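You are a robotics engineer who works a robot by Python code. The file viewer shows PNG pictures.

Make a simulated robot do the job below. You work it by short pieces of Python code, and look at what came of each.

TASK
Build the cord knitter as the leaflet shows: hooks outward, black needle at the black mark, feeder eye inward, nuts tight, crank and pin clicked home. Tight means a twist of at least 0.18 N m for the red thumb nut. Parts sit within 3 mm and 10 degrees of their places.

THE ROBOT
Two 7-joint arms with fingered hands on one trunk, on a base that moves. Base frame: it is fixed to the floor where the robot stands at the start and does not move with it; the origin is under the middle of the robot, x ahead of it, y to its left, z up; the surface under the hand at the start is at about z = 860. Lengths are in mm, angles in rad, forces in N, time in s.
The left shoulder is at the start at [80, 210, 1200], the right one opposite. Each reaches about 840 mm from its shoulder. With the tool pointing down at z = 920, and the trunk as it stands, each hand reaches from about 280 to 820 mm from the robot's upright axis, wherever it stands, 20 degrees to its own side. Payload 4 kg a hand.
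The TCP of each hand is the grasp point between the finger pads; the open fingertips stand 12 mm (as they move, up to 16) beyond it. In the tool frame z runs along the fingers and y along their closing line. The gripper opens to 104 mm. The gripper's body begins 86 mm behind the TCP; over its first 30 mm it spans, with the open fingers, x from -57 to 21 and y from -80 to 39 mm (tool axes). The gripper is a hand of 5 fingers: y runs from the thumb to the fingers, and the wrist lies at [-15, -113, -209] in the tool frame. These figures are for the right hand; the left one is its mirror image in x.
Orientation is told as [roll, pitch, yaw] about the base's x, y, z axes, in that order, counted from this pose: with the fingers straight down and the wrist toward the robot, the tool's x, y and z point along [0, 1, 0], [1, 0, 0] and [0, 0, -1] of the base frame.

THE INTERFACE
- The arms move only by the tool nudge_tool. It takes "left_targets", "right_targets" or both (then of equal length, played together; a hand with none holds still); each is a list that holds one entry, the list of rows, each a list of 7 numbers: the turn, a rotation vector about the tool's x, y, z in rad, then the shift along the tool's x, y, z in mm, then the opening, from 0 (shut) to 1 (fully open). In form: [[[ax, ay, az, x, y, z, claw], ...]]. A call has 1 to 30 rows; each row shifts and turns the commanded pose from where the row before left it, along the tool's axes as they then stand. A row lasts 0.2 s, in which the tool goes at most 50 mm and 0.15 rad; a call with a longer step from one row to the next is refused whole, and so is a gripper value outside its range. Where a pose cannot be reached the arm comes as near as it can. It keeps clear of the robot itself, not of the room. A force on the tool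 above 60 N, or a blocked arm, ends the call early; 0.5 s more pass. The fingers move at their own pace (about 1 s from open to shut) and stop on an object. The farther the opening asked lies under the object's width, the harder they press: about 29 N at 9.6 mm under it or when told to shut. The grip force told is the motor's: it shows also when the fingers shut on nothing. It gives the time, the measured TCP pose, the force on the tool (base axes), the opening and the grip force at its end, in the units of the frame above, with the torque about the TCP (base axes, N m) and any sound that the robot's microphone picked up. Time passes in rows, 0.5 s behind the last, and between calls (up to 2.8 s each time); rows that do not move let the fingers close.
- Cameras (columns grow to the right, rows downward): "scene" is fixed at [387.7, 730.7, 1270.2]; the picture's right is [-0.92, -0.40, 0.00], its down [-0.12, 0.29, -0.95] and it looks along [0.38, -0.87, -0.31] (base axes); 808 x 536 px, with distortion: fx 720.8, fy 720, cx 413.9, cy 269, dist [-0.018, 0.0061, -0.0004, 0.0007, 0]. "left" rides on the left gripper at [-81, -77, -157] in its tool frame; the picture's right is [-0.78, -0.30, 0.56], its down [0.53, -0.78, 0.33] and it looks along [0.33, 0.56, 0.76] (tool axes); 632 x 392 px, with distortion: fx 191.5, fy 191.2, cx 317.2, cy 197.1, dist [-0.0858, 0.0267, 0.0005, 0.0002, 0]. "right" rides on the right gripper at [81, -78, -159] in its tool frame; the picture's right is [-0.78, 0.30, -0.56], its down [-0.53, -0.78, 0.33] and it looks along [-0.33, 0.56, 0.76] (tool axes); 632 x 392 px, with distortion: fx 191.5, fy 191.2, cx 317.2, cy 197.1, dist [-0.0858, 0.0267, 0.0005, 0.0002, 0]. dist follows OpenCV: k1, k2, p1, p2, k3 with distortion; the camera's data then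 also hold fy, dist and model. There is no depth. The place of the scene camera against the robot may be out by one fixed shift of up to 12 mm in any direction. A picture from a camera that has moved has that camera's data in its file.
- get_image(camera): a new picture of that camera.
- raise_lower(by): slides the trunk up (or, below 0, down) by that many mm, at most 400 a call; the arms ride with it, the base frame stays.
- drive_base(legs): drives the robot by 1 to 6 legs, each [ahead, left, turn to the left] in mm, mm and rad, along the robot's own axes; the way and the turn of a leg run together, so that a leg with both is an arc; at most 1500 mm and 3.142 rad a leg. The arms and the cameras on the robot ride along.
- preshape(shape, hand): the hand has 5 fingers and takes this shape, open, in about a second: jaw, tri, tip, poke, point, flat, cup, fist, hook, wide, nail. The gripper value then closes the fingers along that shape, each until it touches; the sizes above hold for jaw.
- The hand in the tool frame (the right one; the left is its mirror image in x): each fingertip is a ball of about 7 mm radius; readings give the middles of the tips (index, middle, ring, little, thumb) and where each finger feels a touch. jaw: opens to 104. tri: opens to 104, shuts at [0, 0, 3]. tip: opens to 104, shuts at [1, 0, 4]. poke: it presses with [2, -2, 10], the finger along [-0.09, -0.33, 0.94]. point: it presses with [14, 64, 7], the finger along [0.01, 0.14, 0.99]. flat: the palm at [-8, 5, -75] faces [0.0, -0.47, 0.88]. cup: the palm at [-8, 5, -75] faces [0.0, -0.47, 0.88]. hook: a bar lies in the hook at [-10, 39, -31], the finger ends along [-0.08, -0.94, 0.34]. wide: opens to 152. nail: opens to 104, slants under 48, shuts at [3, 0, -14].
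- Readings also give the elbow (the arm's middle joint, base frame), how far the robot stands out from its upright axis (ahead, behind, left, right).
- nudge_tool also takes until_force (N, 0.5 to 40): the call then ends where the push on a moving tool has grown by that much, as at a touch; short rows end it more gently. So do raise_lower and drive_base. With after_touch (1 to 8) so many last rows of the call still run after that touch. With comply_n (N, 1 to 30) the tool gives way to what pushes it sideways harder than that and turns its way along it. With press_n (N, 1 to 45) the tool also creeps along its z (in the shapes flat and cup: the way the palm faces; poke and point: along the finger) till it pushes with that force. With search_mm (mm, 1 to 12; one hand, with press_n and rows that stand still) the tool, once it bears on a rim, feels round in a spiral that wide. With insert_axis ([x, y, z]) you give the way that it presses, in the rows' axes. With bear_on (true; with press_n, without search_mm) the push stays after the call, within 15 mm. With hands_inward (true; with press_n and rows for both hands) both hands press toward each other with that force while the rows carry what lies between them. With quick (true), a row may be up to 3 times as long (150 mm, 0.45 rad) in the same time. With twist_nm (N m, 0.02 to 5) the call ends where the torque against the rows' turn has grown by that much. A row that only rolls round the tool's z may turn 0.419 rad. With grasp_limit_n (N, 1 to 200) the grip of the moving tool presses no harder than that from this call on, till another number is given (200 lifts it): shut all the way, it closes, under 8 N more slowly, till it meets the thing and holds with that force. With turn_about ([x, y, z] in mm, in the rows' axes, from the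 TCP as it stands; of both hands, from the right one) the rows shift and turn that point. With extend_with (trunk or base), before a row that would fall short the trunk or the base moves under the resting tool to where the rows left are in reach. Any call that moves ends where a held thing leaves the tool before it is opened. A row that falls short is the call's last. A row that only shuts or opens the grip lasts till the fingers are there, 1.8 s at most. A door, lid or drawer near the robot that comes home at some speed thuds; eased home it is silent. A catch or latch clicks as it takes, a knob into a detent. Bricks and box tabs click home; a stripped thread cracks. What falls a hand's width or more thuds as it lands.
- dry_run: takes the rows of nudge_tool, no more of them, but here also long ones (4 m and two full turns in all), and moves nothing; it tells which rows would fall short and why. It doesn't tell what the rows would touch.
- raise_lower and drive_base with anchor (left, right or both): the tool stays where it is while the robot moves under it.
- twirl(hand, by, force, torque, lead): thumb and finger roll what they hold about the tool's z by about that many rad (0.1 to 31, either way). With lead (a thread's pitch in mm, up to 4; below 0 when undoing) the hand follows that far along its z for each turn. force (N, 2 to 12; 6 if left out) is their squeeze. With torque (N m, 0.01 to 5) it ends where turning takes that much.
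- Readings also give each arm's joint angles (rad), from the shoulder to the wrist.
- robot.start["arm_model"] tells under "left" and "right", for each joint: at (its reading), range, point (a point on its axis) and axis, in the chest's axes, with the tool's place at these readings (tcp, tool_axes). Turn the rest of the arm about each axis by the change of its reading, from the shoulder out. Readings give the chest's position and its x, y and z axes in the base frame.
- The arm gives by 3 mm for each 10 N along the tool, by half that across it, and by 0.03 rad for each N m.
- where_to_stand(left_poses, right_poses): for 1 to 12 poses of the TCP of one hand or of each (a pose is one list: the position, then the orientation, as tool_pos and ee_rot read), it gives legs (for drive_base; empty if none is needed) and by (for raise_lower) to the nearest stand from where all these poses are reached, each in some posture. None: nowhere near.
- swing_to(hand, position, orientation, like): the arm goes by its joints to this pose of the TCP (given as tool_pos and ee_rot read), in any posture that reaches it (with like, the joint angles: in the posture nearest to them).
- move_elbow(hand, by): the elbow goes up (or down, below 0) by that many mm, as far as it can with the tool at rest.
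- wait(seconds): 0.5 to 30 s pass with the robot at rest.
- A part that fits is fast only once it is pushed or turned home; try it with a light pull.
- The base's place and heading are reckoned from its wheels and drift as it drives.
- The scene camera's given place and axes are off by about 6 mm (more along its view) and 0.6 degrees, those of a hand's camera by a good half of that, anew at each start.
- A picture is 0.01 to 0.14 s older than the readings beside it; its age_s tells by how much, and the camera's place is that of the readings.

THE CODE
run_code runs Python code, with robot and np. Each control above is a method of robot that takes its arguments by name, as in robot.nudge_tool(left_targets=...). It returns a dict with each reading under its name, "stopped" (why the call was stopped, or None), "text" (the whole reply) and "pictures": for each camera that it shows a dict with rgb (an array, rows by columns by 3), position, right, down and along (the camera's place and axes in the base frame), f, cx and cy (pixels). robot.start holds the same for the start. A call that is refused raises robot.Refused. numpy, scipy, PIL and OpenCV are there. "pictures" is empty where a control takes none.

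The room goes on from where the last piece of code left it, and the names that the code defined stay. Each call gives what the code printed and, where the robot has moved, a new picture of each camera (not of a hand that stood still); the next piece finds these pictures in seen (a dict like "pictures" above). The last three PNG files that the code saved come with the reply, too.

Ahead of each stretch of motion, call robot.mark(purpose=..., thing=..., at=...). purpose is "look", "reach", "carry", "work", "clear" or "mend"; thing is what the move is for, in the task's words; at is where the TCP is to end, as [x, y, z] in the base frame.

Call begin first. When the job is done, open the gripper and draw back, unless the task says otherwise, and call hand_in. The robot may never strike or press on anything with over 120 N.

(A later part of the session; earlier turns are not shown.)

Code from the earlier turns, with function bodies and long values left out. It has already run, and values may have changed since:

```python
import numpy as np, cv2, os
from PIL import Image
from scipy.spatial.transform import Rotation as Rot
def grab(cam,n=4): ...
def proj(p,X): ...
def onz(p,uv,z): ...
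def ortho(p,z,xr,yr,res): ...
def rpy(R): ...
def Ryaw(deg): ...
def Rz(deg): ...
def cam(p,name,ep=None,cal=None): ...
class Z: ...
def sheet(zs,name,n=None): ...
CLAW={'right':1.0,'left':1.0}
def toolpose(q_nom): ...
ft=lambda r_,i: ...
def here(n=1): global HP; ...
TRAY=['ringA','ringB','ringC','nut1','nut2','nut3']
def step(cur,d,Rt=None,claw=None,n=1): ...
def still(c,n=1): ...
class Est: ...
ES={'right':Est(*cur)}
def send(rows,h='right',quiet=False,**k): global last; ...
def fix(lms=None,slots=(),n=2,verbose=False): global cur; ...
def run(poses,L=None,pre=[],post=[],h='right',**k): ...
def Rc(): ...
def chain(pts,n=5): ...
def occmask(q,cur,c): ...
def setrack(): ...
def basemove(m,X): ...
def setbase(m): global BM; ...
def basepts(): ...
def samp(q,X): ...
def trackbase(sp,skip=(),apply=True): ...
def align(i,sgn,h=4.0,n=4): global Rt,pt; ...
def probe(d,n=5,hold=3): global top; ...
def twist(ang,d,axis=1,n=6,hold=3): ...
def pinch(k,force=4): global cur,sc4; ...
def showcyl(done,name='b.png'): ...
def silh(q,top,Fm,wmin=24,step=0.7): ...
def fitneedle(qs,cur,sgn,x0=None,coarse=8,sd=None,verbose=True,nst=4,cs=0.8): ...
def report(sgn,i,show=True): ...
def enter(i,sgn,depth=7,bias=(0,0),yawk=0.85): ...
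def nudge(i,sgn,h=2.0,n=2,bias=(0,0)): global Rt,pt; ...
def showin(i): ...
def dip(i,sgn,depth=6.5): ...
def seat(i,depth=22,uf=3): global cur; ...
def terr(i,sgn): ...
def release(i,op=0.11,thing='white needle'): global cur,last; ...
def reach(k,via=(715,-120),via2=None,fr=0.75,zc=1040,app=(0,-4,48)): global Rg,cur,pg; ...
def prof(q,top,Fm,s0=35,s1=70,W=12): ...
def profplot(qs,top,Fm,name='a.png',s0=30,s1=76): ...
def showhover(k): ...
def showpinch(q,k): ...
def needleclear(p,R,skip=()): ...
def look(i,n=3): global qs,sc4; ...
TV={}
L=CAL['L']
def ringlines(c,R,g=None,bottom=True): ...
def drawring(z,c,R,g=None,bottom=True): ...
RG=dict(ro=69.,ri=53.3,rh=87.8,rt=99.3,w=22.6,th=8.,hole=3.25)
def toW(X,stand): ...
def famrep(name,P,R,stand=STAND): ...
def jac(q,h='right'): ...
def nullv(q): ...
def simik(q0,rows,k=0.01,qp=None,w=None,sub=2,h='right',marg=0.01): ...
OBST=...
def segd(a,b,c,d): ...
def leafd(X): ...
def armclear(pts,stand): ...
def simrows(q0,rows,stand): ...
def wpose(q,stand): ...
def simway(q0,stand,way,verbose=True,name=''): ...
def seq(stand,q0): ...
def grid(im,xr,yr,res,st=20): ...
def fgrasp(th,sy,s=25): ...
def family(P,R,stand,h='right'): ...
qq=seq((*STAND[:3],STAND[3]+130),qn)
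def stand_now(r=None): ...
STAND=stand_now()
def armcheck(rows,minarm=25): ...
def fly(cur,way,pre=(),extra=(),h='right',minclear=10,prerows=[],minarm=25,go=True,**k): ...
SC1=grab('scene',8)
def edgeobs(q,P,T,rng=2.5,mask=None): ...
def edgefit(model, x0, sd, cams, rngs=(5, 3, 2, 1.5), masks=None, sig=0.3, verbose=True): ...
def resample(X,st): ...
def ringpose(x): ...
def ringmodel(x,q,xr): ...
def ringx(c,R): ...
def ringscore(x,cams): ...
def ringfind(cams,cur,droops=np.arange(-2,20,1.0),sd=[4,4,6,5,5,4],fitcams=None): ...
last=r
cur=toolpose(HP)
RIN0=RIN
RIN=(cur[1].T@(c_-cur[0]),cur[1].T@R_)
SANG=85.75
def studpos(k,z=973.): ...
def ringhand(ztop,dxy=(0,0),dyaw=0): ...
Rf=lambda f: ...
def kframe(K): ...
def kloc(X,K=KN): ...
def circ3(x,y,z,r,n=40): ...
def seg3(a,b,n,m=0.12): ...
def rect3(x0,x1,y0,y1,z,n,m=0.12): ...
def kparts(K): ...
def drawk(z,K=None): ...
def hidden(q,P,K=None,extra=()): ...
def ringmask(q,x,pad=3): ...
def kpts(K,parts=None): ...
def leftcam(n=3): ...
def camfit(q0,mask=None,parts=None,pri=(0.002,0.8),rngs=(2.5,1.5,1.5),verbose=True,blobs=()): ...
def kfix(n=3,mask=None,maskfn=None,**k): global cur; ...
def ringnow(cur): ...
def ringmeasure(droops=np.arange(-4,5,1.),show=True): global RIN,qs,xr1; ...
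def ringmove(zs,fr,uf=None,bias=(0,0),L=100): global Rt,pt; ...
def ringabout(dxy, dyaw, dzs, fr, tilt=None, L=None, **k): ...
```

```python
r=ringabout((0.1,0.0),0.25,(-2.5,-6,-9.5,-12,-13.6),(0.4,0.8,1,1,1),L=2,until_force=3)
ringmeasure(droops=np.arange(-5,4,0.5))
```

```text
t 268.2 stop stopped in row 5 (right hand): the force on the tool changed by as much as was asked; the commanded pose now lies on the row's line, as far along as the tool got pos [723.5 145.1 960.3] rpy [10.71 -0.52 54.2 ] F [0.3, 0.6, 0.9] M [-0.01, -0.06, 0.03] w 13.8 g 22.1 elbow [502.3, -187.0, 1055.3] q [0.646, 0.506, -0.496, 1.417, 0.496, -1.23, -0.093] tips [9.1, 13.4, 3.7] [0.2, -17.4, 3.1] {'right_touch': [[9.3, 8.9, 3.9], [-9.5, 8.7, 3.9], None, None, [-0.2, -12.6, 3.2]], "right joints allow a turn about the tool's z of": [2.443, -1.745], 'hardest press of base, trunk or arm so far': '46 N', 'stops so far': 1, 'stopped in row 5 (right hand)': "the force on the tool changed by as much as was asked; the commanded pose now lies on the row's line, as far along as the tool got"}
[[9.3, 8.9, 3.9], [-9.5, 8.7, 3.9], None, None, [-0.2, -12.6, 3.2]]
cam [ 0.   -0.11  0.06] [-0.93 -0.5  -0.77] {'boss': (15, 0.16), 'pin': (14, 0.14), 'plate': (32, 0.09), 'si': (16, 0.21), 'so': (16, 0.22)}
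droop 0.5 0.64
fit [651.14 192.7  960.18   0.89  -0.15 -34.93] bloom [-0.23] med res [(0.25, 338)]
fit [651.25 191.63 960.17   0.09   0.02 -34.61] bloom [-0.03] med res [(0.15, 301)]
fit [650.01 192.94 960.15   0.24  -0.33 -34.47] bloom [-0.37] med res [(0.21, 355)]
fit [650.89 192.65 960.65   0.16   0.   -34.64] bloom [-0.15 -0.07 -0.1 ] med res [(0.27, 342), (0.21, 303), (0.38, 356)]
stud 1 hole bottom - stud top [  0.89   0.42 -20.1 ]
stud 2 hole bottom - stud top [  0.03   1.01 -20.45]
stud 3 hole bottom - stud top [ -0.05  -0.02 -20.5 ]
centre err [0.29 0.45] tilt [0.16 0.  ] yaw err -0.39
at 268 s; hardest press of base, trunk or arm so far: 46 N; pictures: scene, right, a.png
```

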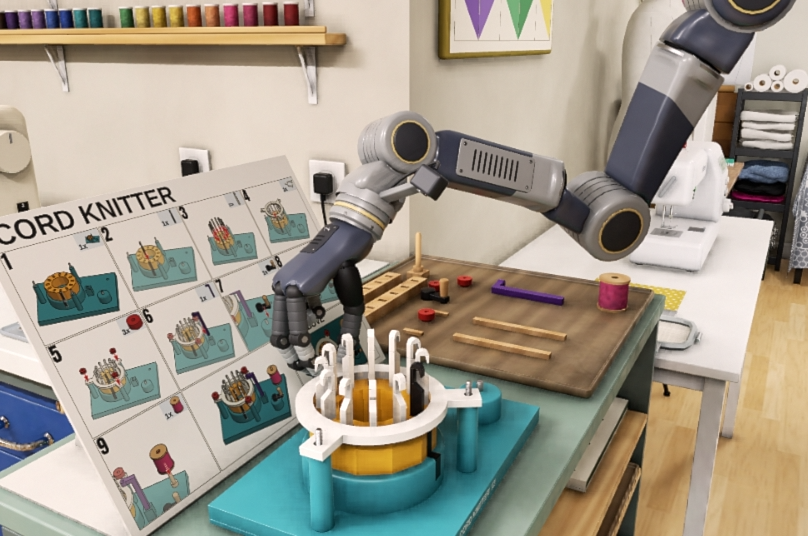

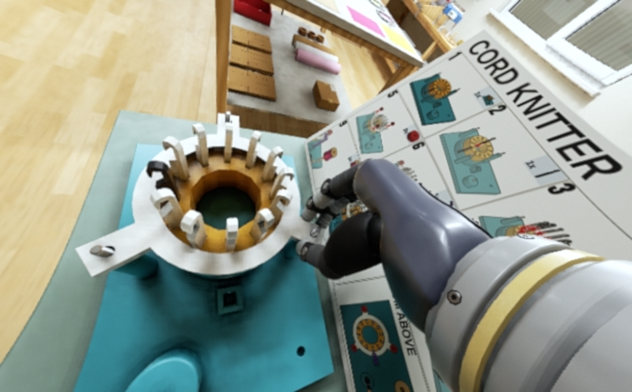

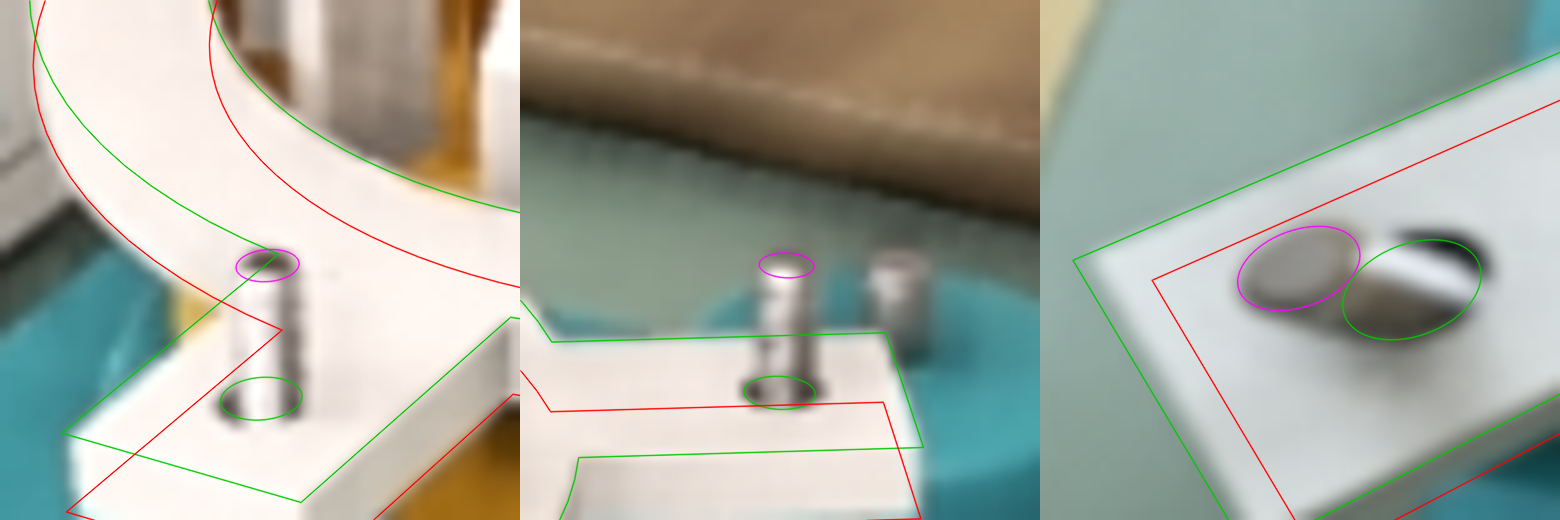

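```python
NUT=dict(r=13.,h=13.,rh=3.)
def axframe(x):
    R=Rot.from_rotvec(np.radians([x[3],x[4],0])).as_matrix(); return x[:3],R
def cylpts(q,c,R,r,h,n=36,top=True,bottom=True,sides=True):
    # top circle at c, body below it; returns visible points and tangents
    t=np.linspace(0,2*np.pi,n,endpoint=False); v=R.T@(q['position']-c); a0=np.arctan2(v[1],v[0]); da=np.arccos(min(r/max(np.hypot(v[0],v[1]),1e-6),1)); P=[];T=[]
    def arc(t,z): P.append(np.c_[r*np.cos(t),r*np.sin(t),np.full(len(t),z)]); T.append(np.c_[-np.sin(t),np.cos(t),0*t])
    if top: arc(a0+t,0)
    if bottom: arc(a0+np.linspace(-0.93,0.93,n//2)*da,-h)
    if sides:
        m=max(int(h/2.5),3); zz=-np.linspace(0.15,0.85,m)*h
        for s in(1,-1): P.append(np.c_[np.full(m,r*np.cos(a0+s*da)),np.full(m,r*np.sin(a0+s*da)),zz]); T.append(np.tile([0,0,1.*s],(m,1)))
    return c+np.vstack(P)@R.T,np.vstack(T)@R.T
def nutmodel(x,q,xr=None):
    c,R=axframe(x); r,h,rh=(x[5:8] if len(x)>5 else (NUT['r'],NUT['h'],NUT['rh'])); a=cylpts(q,c,R,r,h); b=cylpts(q,c,R,rh,0,12,True,False,False)
    return np.vstack([a[0],b[0]]),np.vstack([a[1],-b[1]])
scq=cam(SC1,'scene'); zs=[]
for n,vs in (('nut1',['F5h','F5p']),('nut2',['F5h','F5p','ringh2']),('nut3',['F5h','F5p','ringh2'])):
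    cs=[TV[v] for v in vs]+([scq] if n!='nut2' else [])
    x=edgefit(nutmodel,np.r_[L[n],0,0,13,13,3],[2,2,2,.01,.01,2,3,1],cs,rngs=(2,1.5,1.2))
    for q_ in (cs[0],cs[-1]): zs.append(Z(q_,L[n]-[0,0,6],(20,17),8).dot(nutmodel(x,q_)[0],(0,255,0),1))
sheet(zs,'a.png',6)
qq=np.array(last['right_joint angles']); Y=Ryaw
for nm,N,Sd,y0,yw in (('nut1',(753,-221),2,50,56),('nut3',(749,-394),0,0,-4),('nut2',(786,-351),1,-52,-64)):
    p,R=wpose(qq,STAND); Sp=studpos(Sd)
    qq=simway(qq,STAND,[((p[0],p[1],1030),R),((710,-120,1020),Y(y0)),((*N,920),Y(y0)),((*N,878),Y(y0))],name=nm)
    qq=simway(qq,STAND,[((*N,930),Y(y0)),((710,-120,1030),Y(yw)),((*Sp[:2],1040),Y(yw+30)),((*Sp[:2],983),Y(yw+30))],name=nm+' on')
    qq=simway(qq,STAND,[((*Sp[:2],970),Y(yw-30)),((*Sp[:2],970),Y(yw))],name=nm+' turn')
```

```text
Traceback (most recent call last):
  File "code164", line 20, in <module>
    x=edgefit(nutmodel,np.r_[L[n],0,0,13,13,3],[2,2,2,.01,.01,2,3,1],cs,rngs=(2,1.5,1.2))
  File "code149", line 25, in edgefit
    y=least_squares(res,np.r_[x,bl]+1e-4,x_scale=1.0,max_nfev=25).x; x,bl=y[:len(x)],y[len(x):]
      ~~~~~~~~~~~~~^^^^^^^^^^^^^^^^^^^^^^^^^^^^^^^^^^^^^^^^^^^^^^
  File "code13", line 4, in least_squares
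    return _ls(f,x0,*a,**k)
  File "code149", line 21, in res
    o=[((proj(q,model(y[:len(x)],q,xr)[0])-u)*n).sum(1)+b for q,(u,n,w),b in zip(cams,ob,y[len(x):])]
         ~~~~~~~~~~~~~~~~~~~~~~~~~~~~~~~~~^~
ValueError: operands could not be broadcast together with shapes (74,2) (76,2)
at 268 s; hardest press of base, trunk or arm so far: 46 N; pictures: none, as the robot has not moved
```

```python
def cylpts(q,c,R,r,h,n=36,top=True,bottom=True,sides=True,m=4):
    t=np.linspace(0,2*np.pi,n,endpoint=False); v=R.T@(q['position']-c); a0=np.arctan2(v[1],v[0]); da=np.arccos(min(r/max(np.hypot(v[0],v[1]),1e-6),1)); P=[];T=[]
    def arc(t,z): P.append(np.c_[r*np.cos(t),r*np.sin(t),np.full(len(t),z)]); T.append(np.c_[-np.sin(t),np.cos(t),0*t])
    if top: arc(a0+t,0)
    if bottom: arc(a0+np.linspace(-0.93,0.93,n//2)*da,-h)
    if sides:
        zz=-np.linspace(0.15,0.85,m)*h
        for s in(1,-1): P.append(np.c_[np.full(m,r*np.cos(a0+s*da)),np.full(m,r*np.sin(a0+s*da)),zz]); T.append(np.tile([0,0,1.*s],(m,1)))
    return c+np.vstack(P)@R.T,np.vstack(T)@R.T
scq=cam(SC1,'scene'); zs=[]; NX={}
for n,vs in (('nut1',['F5h','F5p']),('nut2',['F5h','F5p','ringh2']),('nut3',['F5h','F5p','ringh2'])):
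    cs=[TV[v] for v in vs]+([scq] if n!='nut2' else [])
    x=NX[n]=edgefit(nutmodel,np.r_[L[n],0,0,13,13,3],[2,2,2,.01,.01,2,3,1],cs,rngs=(2,1.5,1.2))
    for q_ in (cs[0],cs[-1]): zs.append(Z(q_,L[n]-[0,0,6],(20,17),8).dot(nutmodel(x,q_)[0],(0,255,0),1))
sheet(zs,'a.png',4)
qq=np.array(last['right_joint angles']); Y=Ryaw
for nm,N,Sd,y0,yw in (('nut1',(753,-221),2,50,56),('nut3',(749,-394),0,0,-4),('nut2',(786,-351),1,-52,-64)):
    p,R=wpose(qq,STAND); Sp=studpos(Sd)
    qq=simway(qq,STAND,[((p[0],p[1],1030),R),((710,-120,1020),Y(y0)),((*N,920),Y(y0)),((*N,878),Y(y0))],name=nm)
    qq=simway(qq,STAND,[((*N,930),Y(y0)),((710,-120,1030),Y(yw)),((*Sp[:2],1040),Y(yw+30)),((*Sp[:2],983),Y(yw+30))],name=nm+' on')
    qq=simway(qq,STAND,[((*Sp[:2],970),Y(yw-30)),((*Sp[:2],970),Y(yw))],name=nm+' turn')
```

```text
fit [ 753.41 -220.89  880.69    0.     -0.     12.42   11.82    2.86] bloom [-0.04 -0.05 -0.01] med res [(0.12, 74), (0.14, 71), (0.16, 73)]
fit [ 785.6  -350.98  880.97    0.     -0.     12.73    9.16    2.87] bloom [-0.03 -0.02 -0.13] med res [(0.1, 74), (0.12, 73), (0.16, 74)]
fit [ 749.03 -394.38  880.6    -0.     -0.     12.6    12.46    2.89] bloom [-0.02  0.01  0.    0.05] med res [(0.09, 74), (0.14, 74), (0.14, 66), (0.21, 74)]
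nut1       err 0.0 clear 72 table    lim 0.30 elbow [ 408. -234. 1034.] q [ 1.41  0.19 -0.19  1.49  0.63 -1.42 -1.17]
nut1 on    err 0.0 clear 73 table    lim 0.25 elbow [ 541. -179. 1084.] q [ 0.67  0.66 -0.54  1.3   0.74 -1.37 -0.67]
nut1 turn  err 0.0 clear 66 needles  lim 0.64 elbow [ 504. -181. 1063.] q [ 0.61  0.52 -0.54  1.46  0.32 -1.26 -0.07]
nut3       err 0.0 clear 70 table    lim 0.39 elbow [ 402. -227. 1033.] q [ 1.48  0.17  0.11  1.52  0.39 -1.18 -0.72]
nut3 on    err 0.0 clear 65 needles  lim 0.25 elbow [ 521.  -70. 1112.] q [ 0.1   0.8  -0.63  1.1  -0.07 -1.39  0.94]
nut3 turn  err 0.0 clear 67 needles  lim 0.15 elbow [ 502.  -23. 1139.] q [-0.09  0.93 -0.54  0.8  -0.22 -1.57  1.45]
nut2       err 0.0 clear 72 table    lim 0.01 elbow [ 419. -190. 1036.] q [ 0.66  0.22  0.54  1.49 -0.52 -1.16  0.7 ]
nut2 on    err 0.0 clear 74 table    lim 0.01 elbow [ 331.  -42. 1090.] q [-0.82  0.68  0.66  1.31 -1.09 -1.87  1.48]
nut2 turn  err 0.0 clear 67 needles  lim 0.01 elbow [ 312.   23. 1158.] q [-0.83  0.98  1.1   1.01 -1.43 -1.86  1.93]
at 268 s; hardest press of base, trunk or arm so far: 46 N; pictures: a.png
```

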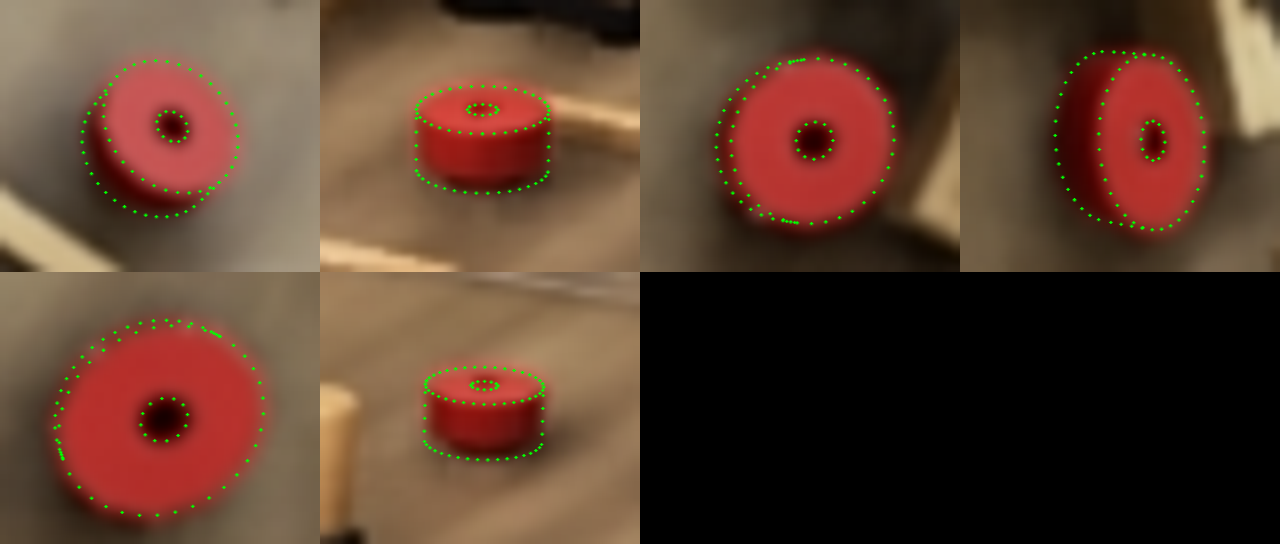

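```python
NUT=dict(r=12.5,h=11.8,rh=2.85)
im=ortho(TV['F5h'],876,(700,860),(-430,-160),0.25); Image.fromarray(grid(im,(700,860),(-430,-160),0.25,10)).save('a.png')
qq=np.array(last['right_joint angles']); Y=Ryaw
for nm,N,Sd,y0,ya,yb in (('nut1',(753,-221),2,10,90,20),('nut3',(749,-394),0,50,160,128),('nut2',(786,-351),1,-52,-25,-80)):
    p,R=wpose(qq,STAND); Sp=studpos(Sd); yc=np.degrees(rpy(R)[2])
    qq=simway(qq,STAND,[((p[0],p[1],1030),R),((710,-120,1020),Y((y0+yc)/2)),((*N,920),Y(y0)),((*N,878),Y(y0))],name=nm)
    qq=simway(qq,STAND,[((*N,930),Y(y0)),((710,-120,1030),Y((y0+ya)/2)),((*Sp[:2],1040),Y(ya)),((*Sp[:2],983),Y(ya))],name=nm+' on')
    qq=simway(qq,STAND,[((*Sp[:2],970),Y(yb)),((*Sp[:2],970),Y((ya+yb)/2))],name=nm+' turn')
```

```text
nut1       err 0.0 clear 70 table    lim 0.40 elbow [ 352. -209. 1033.] q [ 1.28 -0.01 -0.19  1.7   0.22 -1.08 -0.38]
nut1 on    err 0.0 clear 70 table    lim 0.27 elbow [ 545. -176. 1088.] q [ 0.66  0.67 -0.52  1.27  0.77 -1.39 -0.75]
nut1 turn  err 0.0 clear 65 needles  lim 0.62 elbow [ 502. -179. 1062.] q [ 0.59  0.51 -0.53  1.46  0.3  -1.26 -0.06]
nut3       err 0.0 clear 73 table    lim 0.20 elbow [ 463. -293. 1056.] q [ 1.67  0.47 -0.01  1.14  0.65 -1.62 -1.57]
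nut3 on    err 23.1 clear 77 needles  lim 0.01 elbow [ 573.   -5. 1246.] q [ 0.08  1.33 -0.72  0.04  1.32 -1.55 -1.97]
nut3 turn  err 2.8 clear 56 needles  lim 0.01 elbow [ 574.  -11. 1236.] q [ 0.09  1.29 -0.7   0.04  1.34 -1.42 -1.78]
nut2       err 0.0 clear 71 table    lim 0.22 elbow [ 409. -249. 1036.] q [ 1.54  0.22 -0.52  1.49 -0.38 -1.24  0.88]
nut2 on    err 0.0 clear 73 table    lim 0.01 elbow [ 355.  -65. 1072.] q [-0.72  0.58  0.44  1.39 -0.93 -1.88  1.4 ]
nut2 turn  err 0.0 clear 77 needles  lim 0.01 elbow [ 317.   -4. 1124.] q [-0.84  0.85  0.9   1.11 -1.27 -1.87  1.76]
at 268 s; hardest press of base, trunk or arm so far: 46 N; pictures: a.png
```

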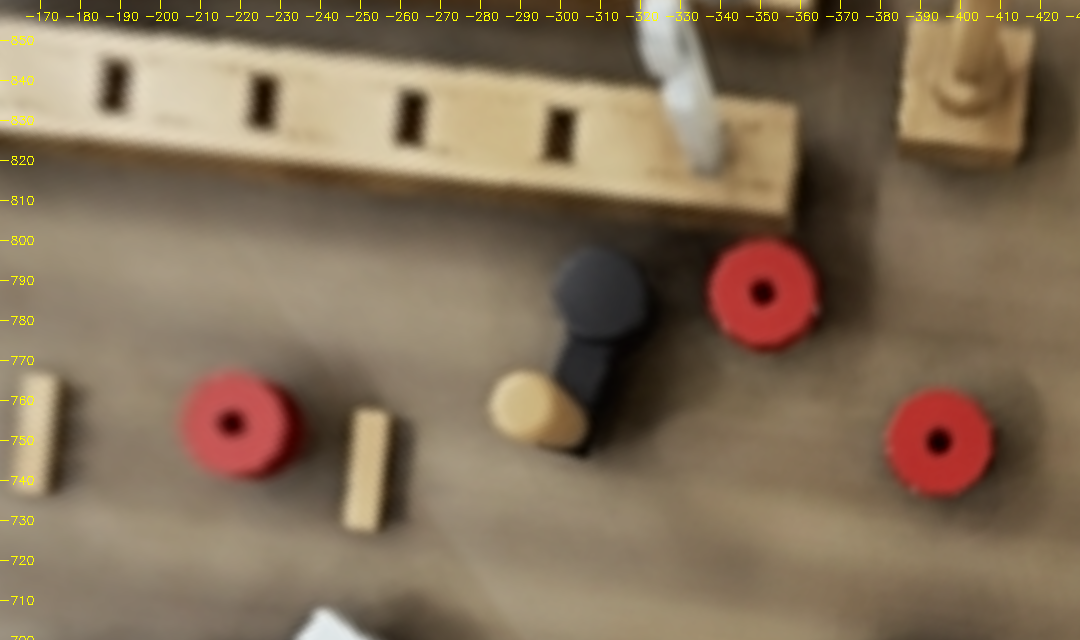

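```python
OBST['ring']=(np.array([650.6,192.2,900]),np.array([650.6,192.2,905]),95); del OBST['ring']
RINGX=np.r_[650.7,192.4,960.0,0,0,SANG-120]; KEXTRA=[]
ES['right']=Est(cur[0],Rc()); ES['right'].L=0
p,R=ES['right'].base(0)
robot.mark(purpose='clear',thing='white ring',at=(p+[0,0,60]).tolist())
r=send(step((p,R),[0,0,0],claw=0.33),quiet=True); print(r.get('right_touch'),r['right_gripper_width'],r['right_contact_force'])
if r.get('right_touch') and any(a is not None for a in r['right_touch']): raise RuntimeError('touch')
def nutgrasp(n,yaw): return np.r_[NX[n][:2],879.8]-Ryaw(yaw)@[0.4,-0.5,0],Ryaw(yaw)
pg,Rg=nutgrasp('nut1',30)
robot.mark(purpose='reach',thing='red thumb nut',at=pg.tolist())
rv=Rot.from_matrix(R.T@Rg).as_rotvec(); Rf=lambda f:R@Rot.from_rotvec(f*rv).as_matrix()
r=fly(cur,[(p+[6,-10,50],R,0.36),(np.array([722,20,1010.]),Rf(0.35),0.45),(np.array([725,-140,985.]),Rf(0.85),0.6),(pg+[0,4,62],Rg,0.8),(pg+[0,0,45],Rg,0.85)],pre=[(p+[0,0,8],R,0.33),(p+[1,-1,24],R,0.34)],blend=0.6)
r=robot.preshape(shape='tip',hand='right'); last=r; CLAW['right']=1.0; print(r['right_fingertips'])
q=fix(n=3,verbose=True); print('hover err',cur[0]-pg,np.degrees(Rot.from_matrix(cur[1]@Rg.T).as_rotvec()))
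s=grab('scene',4); sq2=cam(s,'scene'); RINGX=edgefit(ringmodel,RINGX,[.5,.5,1,.3,.3,.5],[sq2],rngs=(2,1.5)); trackbase(s,skip=('stud1','stud2'),apply=False)
sheet([Z(sq2,[650,192,955],(110,75),5)],'a.png')
```

```text
None 32.9 [0.0, -0.6, -0.7]
13 rows; leaflet clearance 54; every row is in reach
arm: err 0.0 clear 71 (table) lim 0.46 elbow [ 387. -222. 1033.] q [ 1.35  0.11 -0.16  1.75  0.46 -1.39 -0.75]
t 272.8 stop None pos [ 752.9 -221.9  923.7] rpy [-0.11 -0.17 30.02] F [-0.5, 0.5, 0.2] M [0.0, 0.03, 0.01] w 88.7 g 0.1 elbow [389.1, -219.4, 1029.6] q [1.281, 0.112, -0.086, 1.747, 0.463, -1.382, -0.763] tips [9.8, 51.1, 4.4] [-0.1, -52.1, 3.2] {"right joints allow a turn about the tool's z of": [4.014, -3.142], 'hardest press of base, trunk or arm so far': '46 N', 'stops so far': 1}
[[1.2, 58.4, 2.0], [-10.0, -3.8, -44.9], [-24.3, -6.7, -54.4], [-35.6, -7.3, -62.7], [-0.2, -58.7, 2.3]]
pnp [0.03 0.01 0.07] [ 0.31  0.   -0.2 ] res {'nut1': 0.04, 'nut2': 0.03, 'nut3': 0.07}
hover err [-0.16  0.01 43.67] [-0.06 -0.28 -0.04]
fit [650.95 191.71 960.1   -0.04  -0.06 -34.5 ] bloom [-0.04] med res [(0.14, 304)]
base [-0.1  -2.64  0.61] change [-0.02 -0.03  0.04] {'front': 0.33, 'left': 0.18, 'rightedge': 0.12}
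at 274 s; hardest press of base, trunk or arm so far: 46 N; pictures: scene, right, a.png
```

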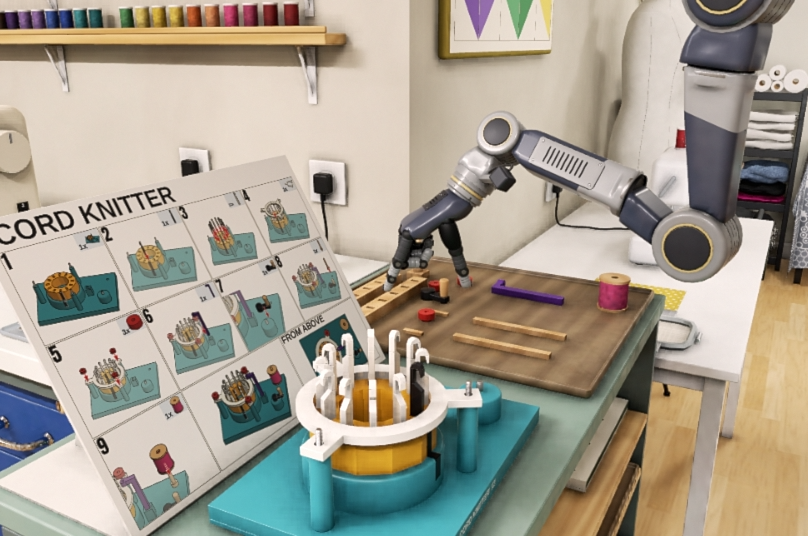

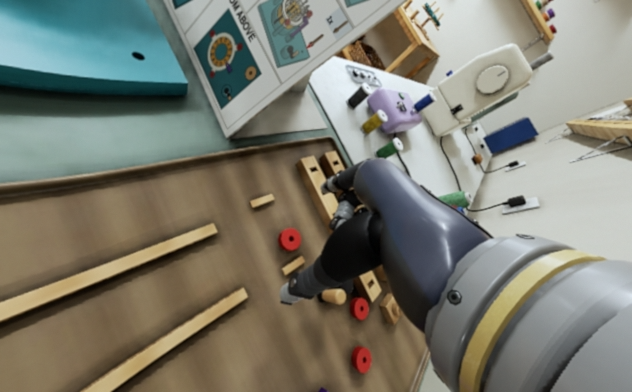

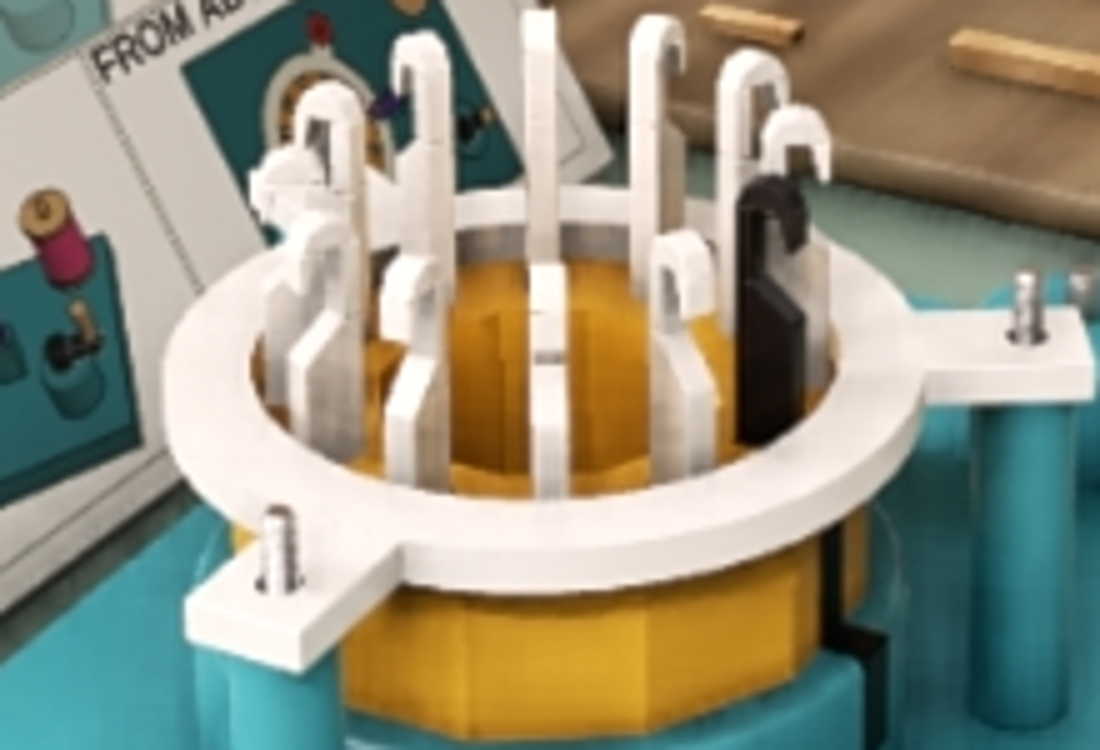

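```python
def nutpinch(n,force=8,first=False):
    b=ES['right'].base(100); d=pg-b[0]
    prof=[(0.12,0.5,0.75),(0.3,0.9,0.52),(0.52,1,0.36),(0.75,1,0.35),(0.92,1,0.35),(1,1,0.35)] if first else [(0.38,0.6,0.36),(0.7,1,0.35),(0.9,1,0.35),(1,1,0.35)]
    r=run([(b[0]+[l*d[0],l*d[1],a*d[2]+0.8*(a==1)],b[1],c) for a,l,c in prof],quiet=True)
    q=fix(verbose=True); e=cur[0]-pg; print('err',e,r['right_contact_force'],r.get('right_touch'))
    if np.abs(e).max()>4.5: raise RuntimeError('far off')
    rows=step(cur,-0.9*e,claw=0.31,n=1 if np.abs(e).max()<2.2 else 2) if np.abs(e).max()>0.7 else []
    r=send(rows+still(0.0),grasp_limit_n=force); print(r['right_fingertips'])
    TRAY.remove(n); q=fix(verbose=True); x=edgefit(nutmodel,NX[n][:5],[2,2,1,3,3],[q],rngs=(2,1.5),masks=[HM2(q)])
    print('err',cur[0]-pg,'nut in tool',cur[1].T@(x[:3]-cur[0])); s=cam(grab('scene',3),'scene')
    z=Z(q,x[:3],(34,30),10).dot(nutmodel(x,q)[0],(0,255,0),1)
    for i in (0,4): z.ball(cur[0]+cur[1]@ft(last,i),7,(0,0,255))
    sheet([z,Z(s,x[:3],(34,30),10)],'a.png'); return x
def HM2(q):
    # fingers and thumb as they stand now
    m=np.zeros((392,632),np.uint8); t=np.linspace(0,2*np.pi,14,endpoint=False)[:,None]; ti,tt=ft(last,0),ft(last,4)
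    for a,b,ra_,rb_ in ((ti,ti+[0,14,-16],7.5,9.5),(ti+[0,14,-16],ti+[2,28,-38],9.5,12),(tt,tt+[0,-11,-26],7.5,11.5),(tt+[0,-11,-26],tt+[0,-13,-65],11.5,15)):
        U=[]
        for X,r_ in((a,ra_),(b,rb_)):
            X=cur[0]+cur[1]@X; d=X-q['position']; d/=np.linalg.norm(d); e=np.cross(d,[0.1,0.2,1]); e/=np.linalg.norm(e); U.append(proj(q,X+r_*(np.cos(t)*e+np.sin(t)*np.cross(d,e))))
        if b[1]>0 and a is ti: pass
        cv2.fillConvexPoly(m,cv2.convexHull(np.vstack(U).round().astype('i4')),1)
    return m
xnut=nutpinch('nut1',first=True)
```

```text
pnp [-0.03 -0.    0.06] [-0.33 -0.39 -0.28] res {'nut2': 0.07, 'nut3': 0.06}
err [-0.22  2.   -0.05] [0.7, 0.3, -0.6] None
t 277.5 stop None pos [ 753.9 -222.1  880.8] rpy [-0.11 -0.17 30.02] F [-0.7, 0.0, -0.8] M [-0.01, -0.02, 0.02] w 0.0 g 7.7 elbow [377.0, -216.8, 1028.3] q [1.272, 0.072, -0.077, 1.635, 0.475, -1.25, -0.833] tips [1.8, 1.5, 3.4] [0.1, -8.1, 3.2] {"right joints allow a turn about the tool's z of": [3.84, -2.967], 'hardest press of base, trunk or arm so far': '46 N', 'stops so far': 1}
[[1.8, 1.5, 3.4], [-9.1, -3.4, -47.7], [-25.3, -7.2, -56.8], [-35.8, -7.7, -63.4], [0.1, -8.1, 3.2]]
pnp [0.11 0.   0.04] [0.49 1.01 0.15] res {'nut2': 0.16, 'nut3': 0.13}
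fit [ 753.66 -220.92  880.73   -0.02   -0.05] bloom [0.] med res [(1.2, 1)]
err [ 0.76 -0.08  0.09] nut in tool [ 0.7  -0.92 -0.84]
at 281 s; hardest press of base, trunk or arm so far: 46 N; pictures: scene, right, a.png
```

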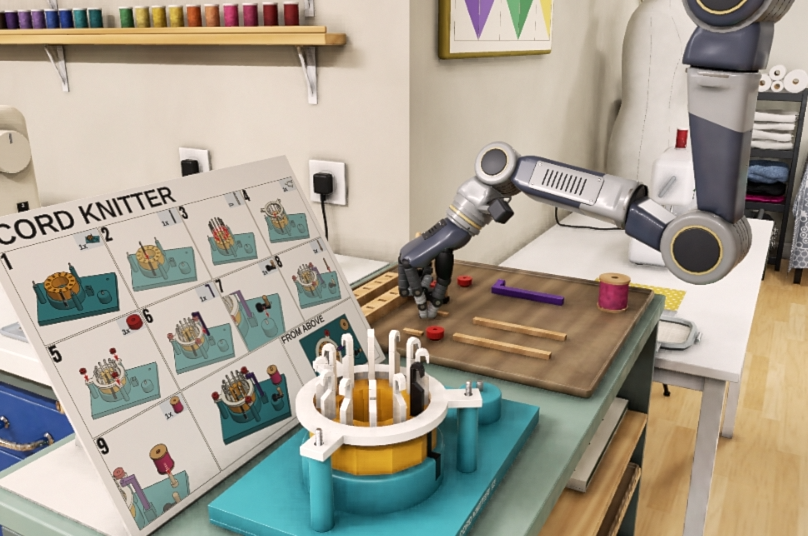

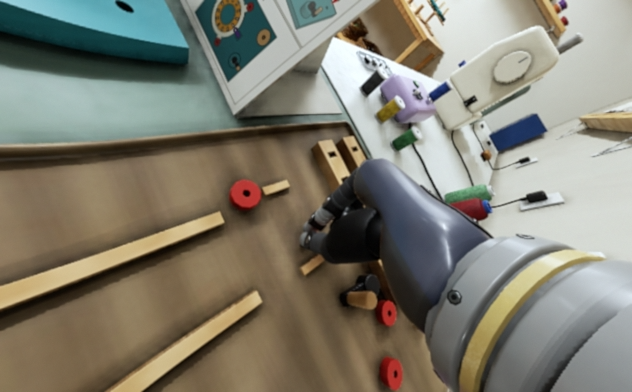

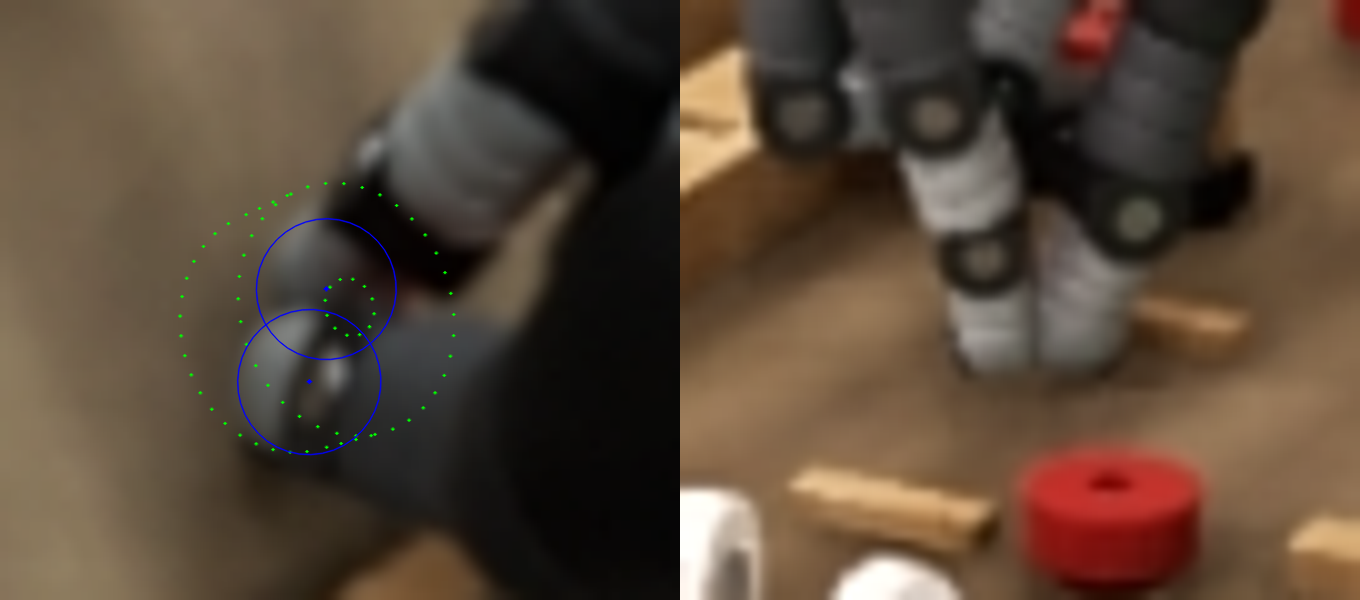

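```python
q=fix(n=4,verbose=True); s=cam(grab('scene',4),'scene'); TV['miss']=q
X0=onz(q,np.array([246.,193.5]),880.7); print(X0)
x=edgefit(nutmodel,np.r_[np.ravel(X0)[:3],0,0,12.5,11.8,2.85],[3,3,1,.01,.01,1,3,.5],[q,s],rngs=(3,2,1.5,1.2)); NX['nut1']=x; L['nut1']=x[:3].copy(); TRAY.append('nut1')
im=grid(ortho(q,876,(660,800),(-260,-110),0.25),(660,800),(-260,-110),0.25,10)
sheet([im,Z(s,x[:3]-[0,0,6],(20,18),15,1.5).im,Z(cam(SC1,'scene'),L['nut3']-[0,0,6],(20,18),15,1.5).im],'a.png')
```

```text
pnp [0.1  0.   0.04] [0.48 1.04 0.17] res {'nut2': 0.16, 'nut3': 0.14}
[ 717.23 -160.91  880.7 ]
fit [ 717.64 -160.35  880.64   -0.     -0.     12.61   11.83    2.96] bloom [-0.05 -0.07] med res [(0.12, 65), (0.13, 74)]
at 286 s; hardest press of base, trunk or arm so far: 46 N; pictures: a.png
```

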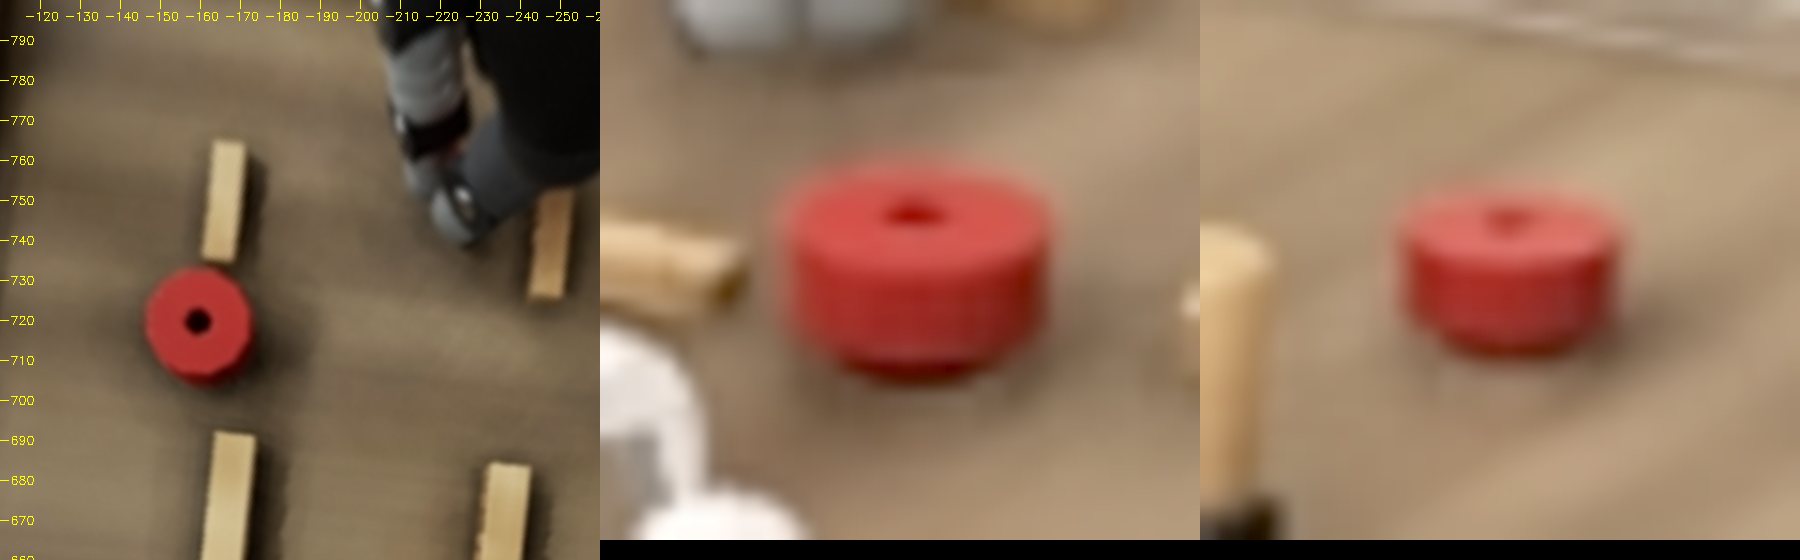

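```python
NUT=dict(r=12.5,h=10.0,rh=2.9)
def nutgrasp(n,yaw): return np.r_[NX[n][:2],879.5]-Ryaw(yaw)@[0.0,0.0,0],Ryaw(yaw)
pg,Rg=nutgrasp('nut1',60)
robot.mark(purpose='mend',thing='red thumb nut',at=pg.tolist())
p,R=ES['right'].base(100); rv=Rot.from_matrix(R.T@Rg).as_rotvec(); Rf=lambda f:R@Rot.from_rotvec(f*rv).as_matrix()
r=fly(cur,[(p+[-6,8,32],Rf(0.2),0.3),(pg+[0,-6,46],Rg,0.8)],pre=[(p+[0,0,9],R,0.05)],extra=[(0,62,0,12),(0,62,-30,12),(-16,62,0,12)],blend=0.6,grasp_limit_n=12)
r=robot.preshape(shape='tri',hand='right'); last=r; CLAW['right']=1.0; print(r['right_fingertips'])
q=fix(n=3,verbose=True); print('hover err',cur[0]-pg,np.degrees(Rot.from_matrix(cur[1]@Rg.T).as_rotvec()))
```

```text
6 rows; leaflet clearance 37; every row is in reach
arm: err 0.0 clear 70 (table) lim 0.40 elbow [ 394. -222. 1033.] q [ 1.25  0.14 -0.13  1.73  0.62 -1.6  -1.13]
t 288.8 stop None pos [ 717.3 -165.3  928.7] rpy [ 0.23 -0.06 60.16] F [0.4, -0.6, 0.4] M [-0.01, 0.03, 0.0] w 83.5 g 0.0 elbow [396.8, -221.9, 1029.4] q [1.232, 0.143, -0.115, 1.73, 0.625, -1.62, -1.124] tips [0.6, 46.7, 4.7] [-0.4, -46.1, 2.5] {"right joints allow a turn about the tool's z of": [2.443, -2.967], 'hardest press of base, trunk or arm so far': '46 N', 'stops so far': 1}
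[[8.4, 58.6, 2.4], [-10.3, 54.3, 4.4], [-25.1, -6.4, -56.1], [-37.5, -8.2, -62.3], [-0.4, -59.1, 0.6]]
pnp [-0.06 -0.01 -0.01] [-0.07 -0.57 -0.16] res {'nut1': 0.03}
hover err [-0.2  -5.83 48.24] [-0.05  0.15  0.07]
at 291 s; hardest press of base, trunk or arm so far: 46 N; pictures: scene, right
```

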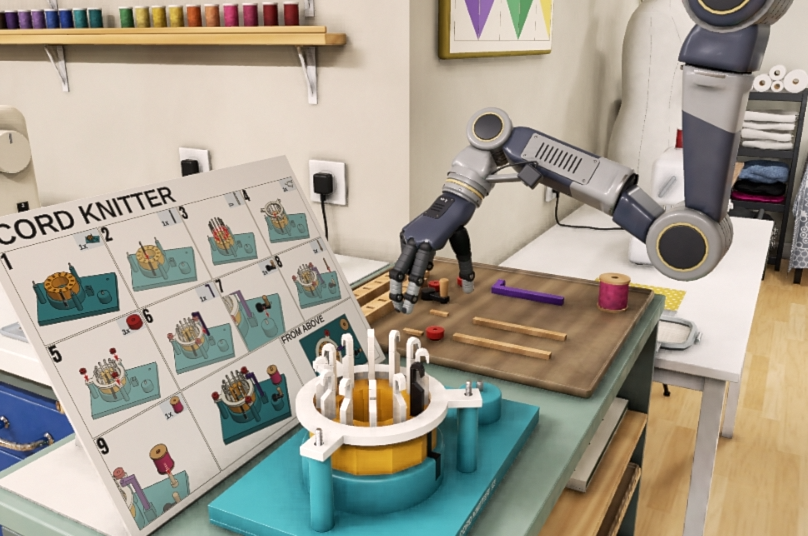

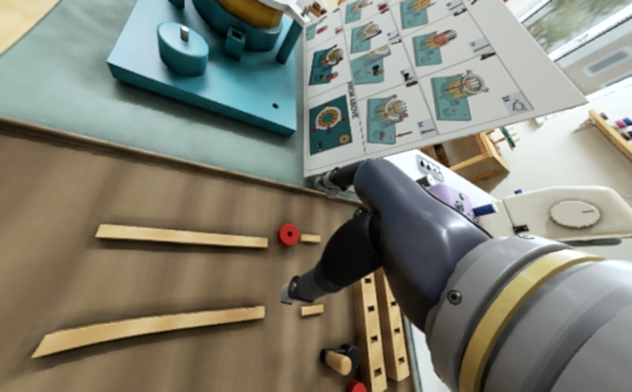

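```python
def nutdown(n,first=False,op=0.36):
    global q,enut
    b=ES['right'].base(100); d=pg-b[0]
    prof=[(0.12,0.5,0.75),(0.3,0.9,0.52),(0.52,1,op),(0.75,1,op),(0.92,1,op),(1,1,op)] if first else [(0.38,0.6,op),(0.7,1,op),(0.9,1,op),(1,1,op)]
    r=run([(b[0]+[l*d[0],l*d[1],a*d[2]+0.5*(a==1)],b[1],c) for a,l,c in prof],quiet=True)
    q=fix(lms=[k for k in TRAY if k!=n],verbose=True); x=edgefit(nutmodel,NX[n][:5],[2,2,0.7,.01,.01],[q],rngs=(2,1.5,1.2),masks=[HM2(q)])
    enut=cur[1].T@(x[:3]-cur[0]); print('err',cur[0]-pg,'nut top in tool',enut,r['right_contact_force'],r.get('right_touch'),r['right_fingertips'])
    z=Z(q,x[:3],(34,34),10).dot(nutmodel(x,q)[0],(0,255,0),1)
    for i in (0,1,4): z.ball(cur[0]+cur[1]@ft(last,i),7,(0,0,255))
    sheet([z,Z(cam(grab('scene',3),'scene'),x[:3],(34,34),10)],'a.png')
nutdown('nut1',True)
```

```text
pnp [0. 0. 0.] [0. 0. 0.] res {}
fit [ 717.32 -160.26  881.29    0.     -0.  ] bloom [-0.12] med res [(0.13, 67)]
err [0.52 0.55 0.76] nut top in tool [ 0.49 -0.82 -1.03] [0.2, -0.5, 0.0] None [[9.6, 24.7, 3.3], [-9.3, 25.1, 4.0], [-25.1, -6.4, -56.1], [-35.7, -9.2, -61.9], [-0.7, -26.3, 2.8]]
at 295 s; hardest press of base, trunk or arm so far: 46 N; pictures: scene, right, a.png
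```

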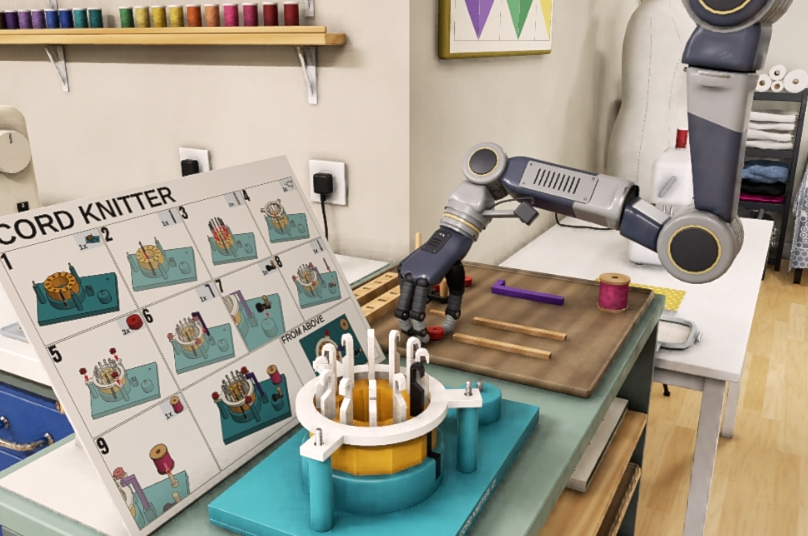

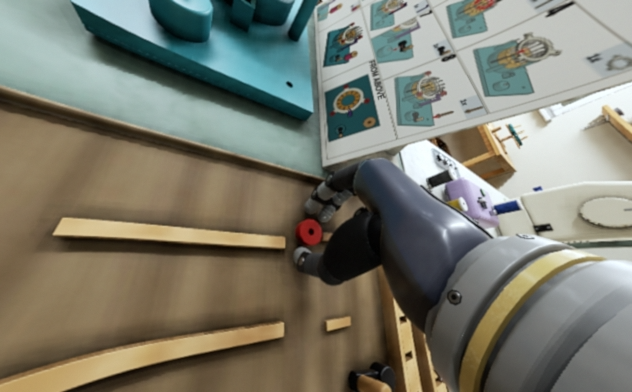

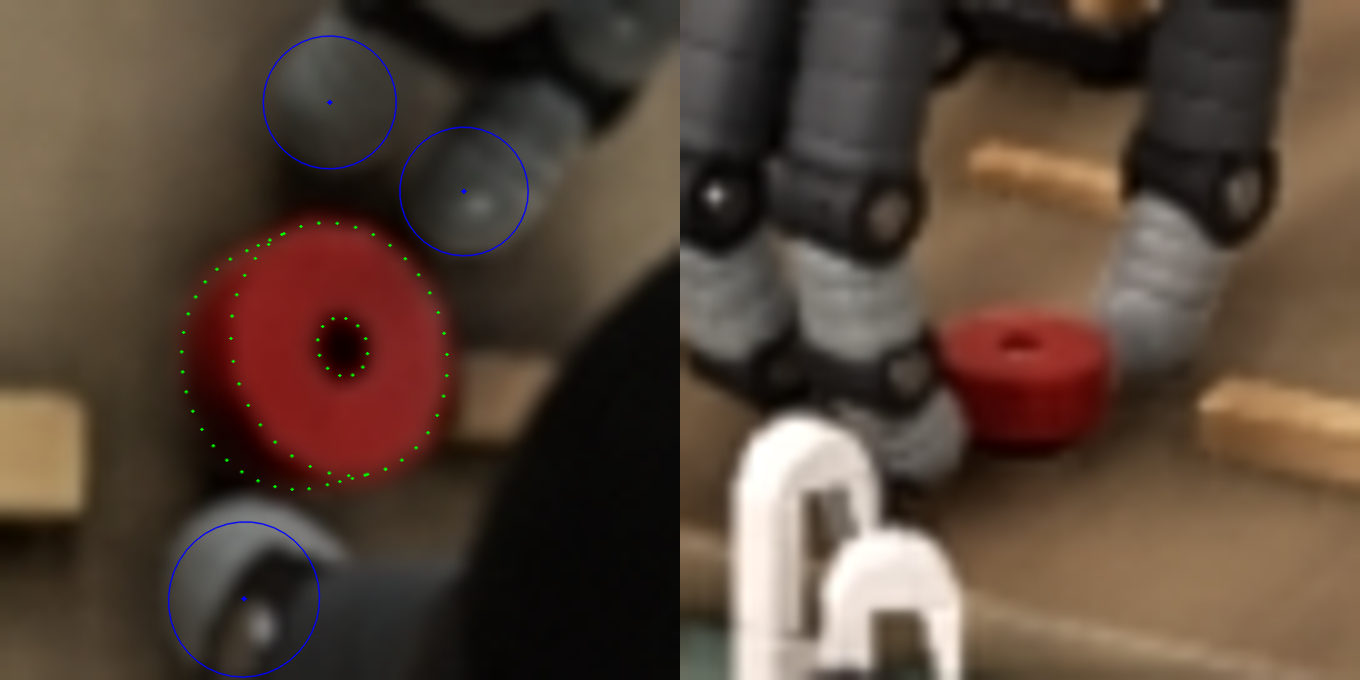

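```python
def nutclose(n,force=7):
    global q,NIN
    r=send(still(0.0),grasp_limit_n=force); print(r['right_fingertips'])
    if n in TRAY: TRAY.remove(n)
    here(3); q=cam(HP,'right'); globals()['cur']=toolpose(HP)
    x=edgefit(nutmodel,np.r_[cur[0]+cur[1]@enut,0,0],[2,2,0.7,4,4],[q],rngs=(3,2,1.5,1.2),masks=[HM2(q)])
    NIN=(cur[1].T@(x[:3]-cur[0]),cur[1].T@axframe(x)[1][:,2]); print('nut top in tool',NIN)
    z=Z(q,x[:3],(34,34),10).dot(nutmodel(x,q)[0],(0,255,0),1)
    for i in (0,1,4): z.ball(cur[0]+cur[1]@ft(last,i),7,(0,0,255))
    sheet([z,Z(cam(grab('scene',3),'scene'),x[:3],(34,34),10)],'a.png')
nutclose('nut1')
```

```text
t 296.4 stop None pos [ 718.8 -160.   881.4] rpy [ 0.06 -0.06 60.16] F [-0.3, 0.2, 0.3] M [0.02, 0.0, -0.01] w 19.1 g 4.2 elbow [384.9, -218.1, 1028.9] q [1.213, 0.094, -0.113, 1.614, 0.616, -1.473, -1.204] tips [8.4, 15.3, 4.0] [-0.5, -20.0, 3.3] {'left_mean force': [-0.18, -0.01, -0.02], 'right_mean force': [0.21, 0.11, 0.2], 'right_touch': [[6.4, 8.8, 3.2], [-5.2, 9.4, 3.6], None, None, [1.4, -13.6, 2.8]], "right joints allow a turn about the tool's z of": [2.618, -2.793], 'hardest press of base, trunk or arm so far': '46 N', 'stops so far': 1}
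[[8.4, 15.3, 4.0], [-9.5, 13.6, 4.0], [-25.1, -6.4, -56.1], [-35.7, -9.2, -61.9], [-0.5, -20.0, 3.3]]
fit [ 716.66 -161.55  881.66    2.48   -0.38] bloom [-0.01] med res [(0.15, 46)]
nut top in tool (array([ 0.4 , -2.2 , -1.07]), array([-0.01, -0.04, -1.  ]))
at 296 s; hardest press of base, trunk or arm so far: 46 N; pictures: scene, right, a.png
```

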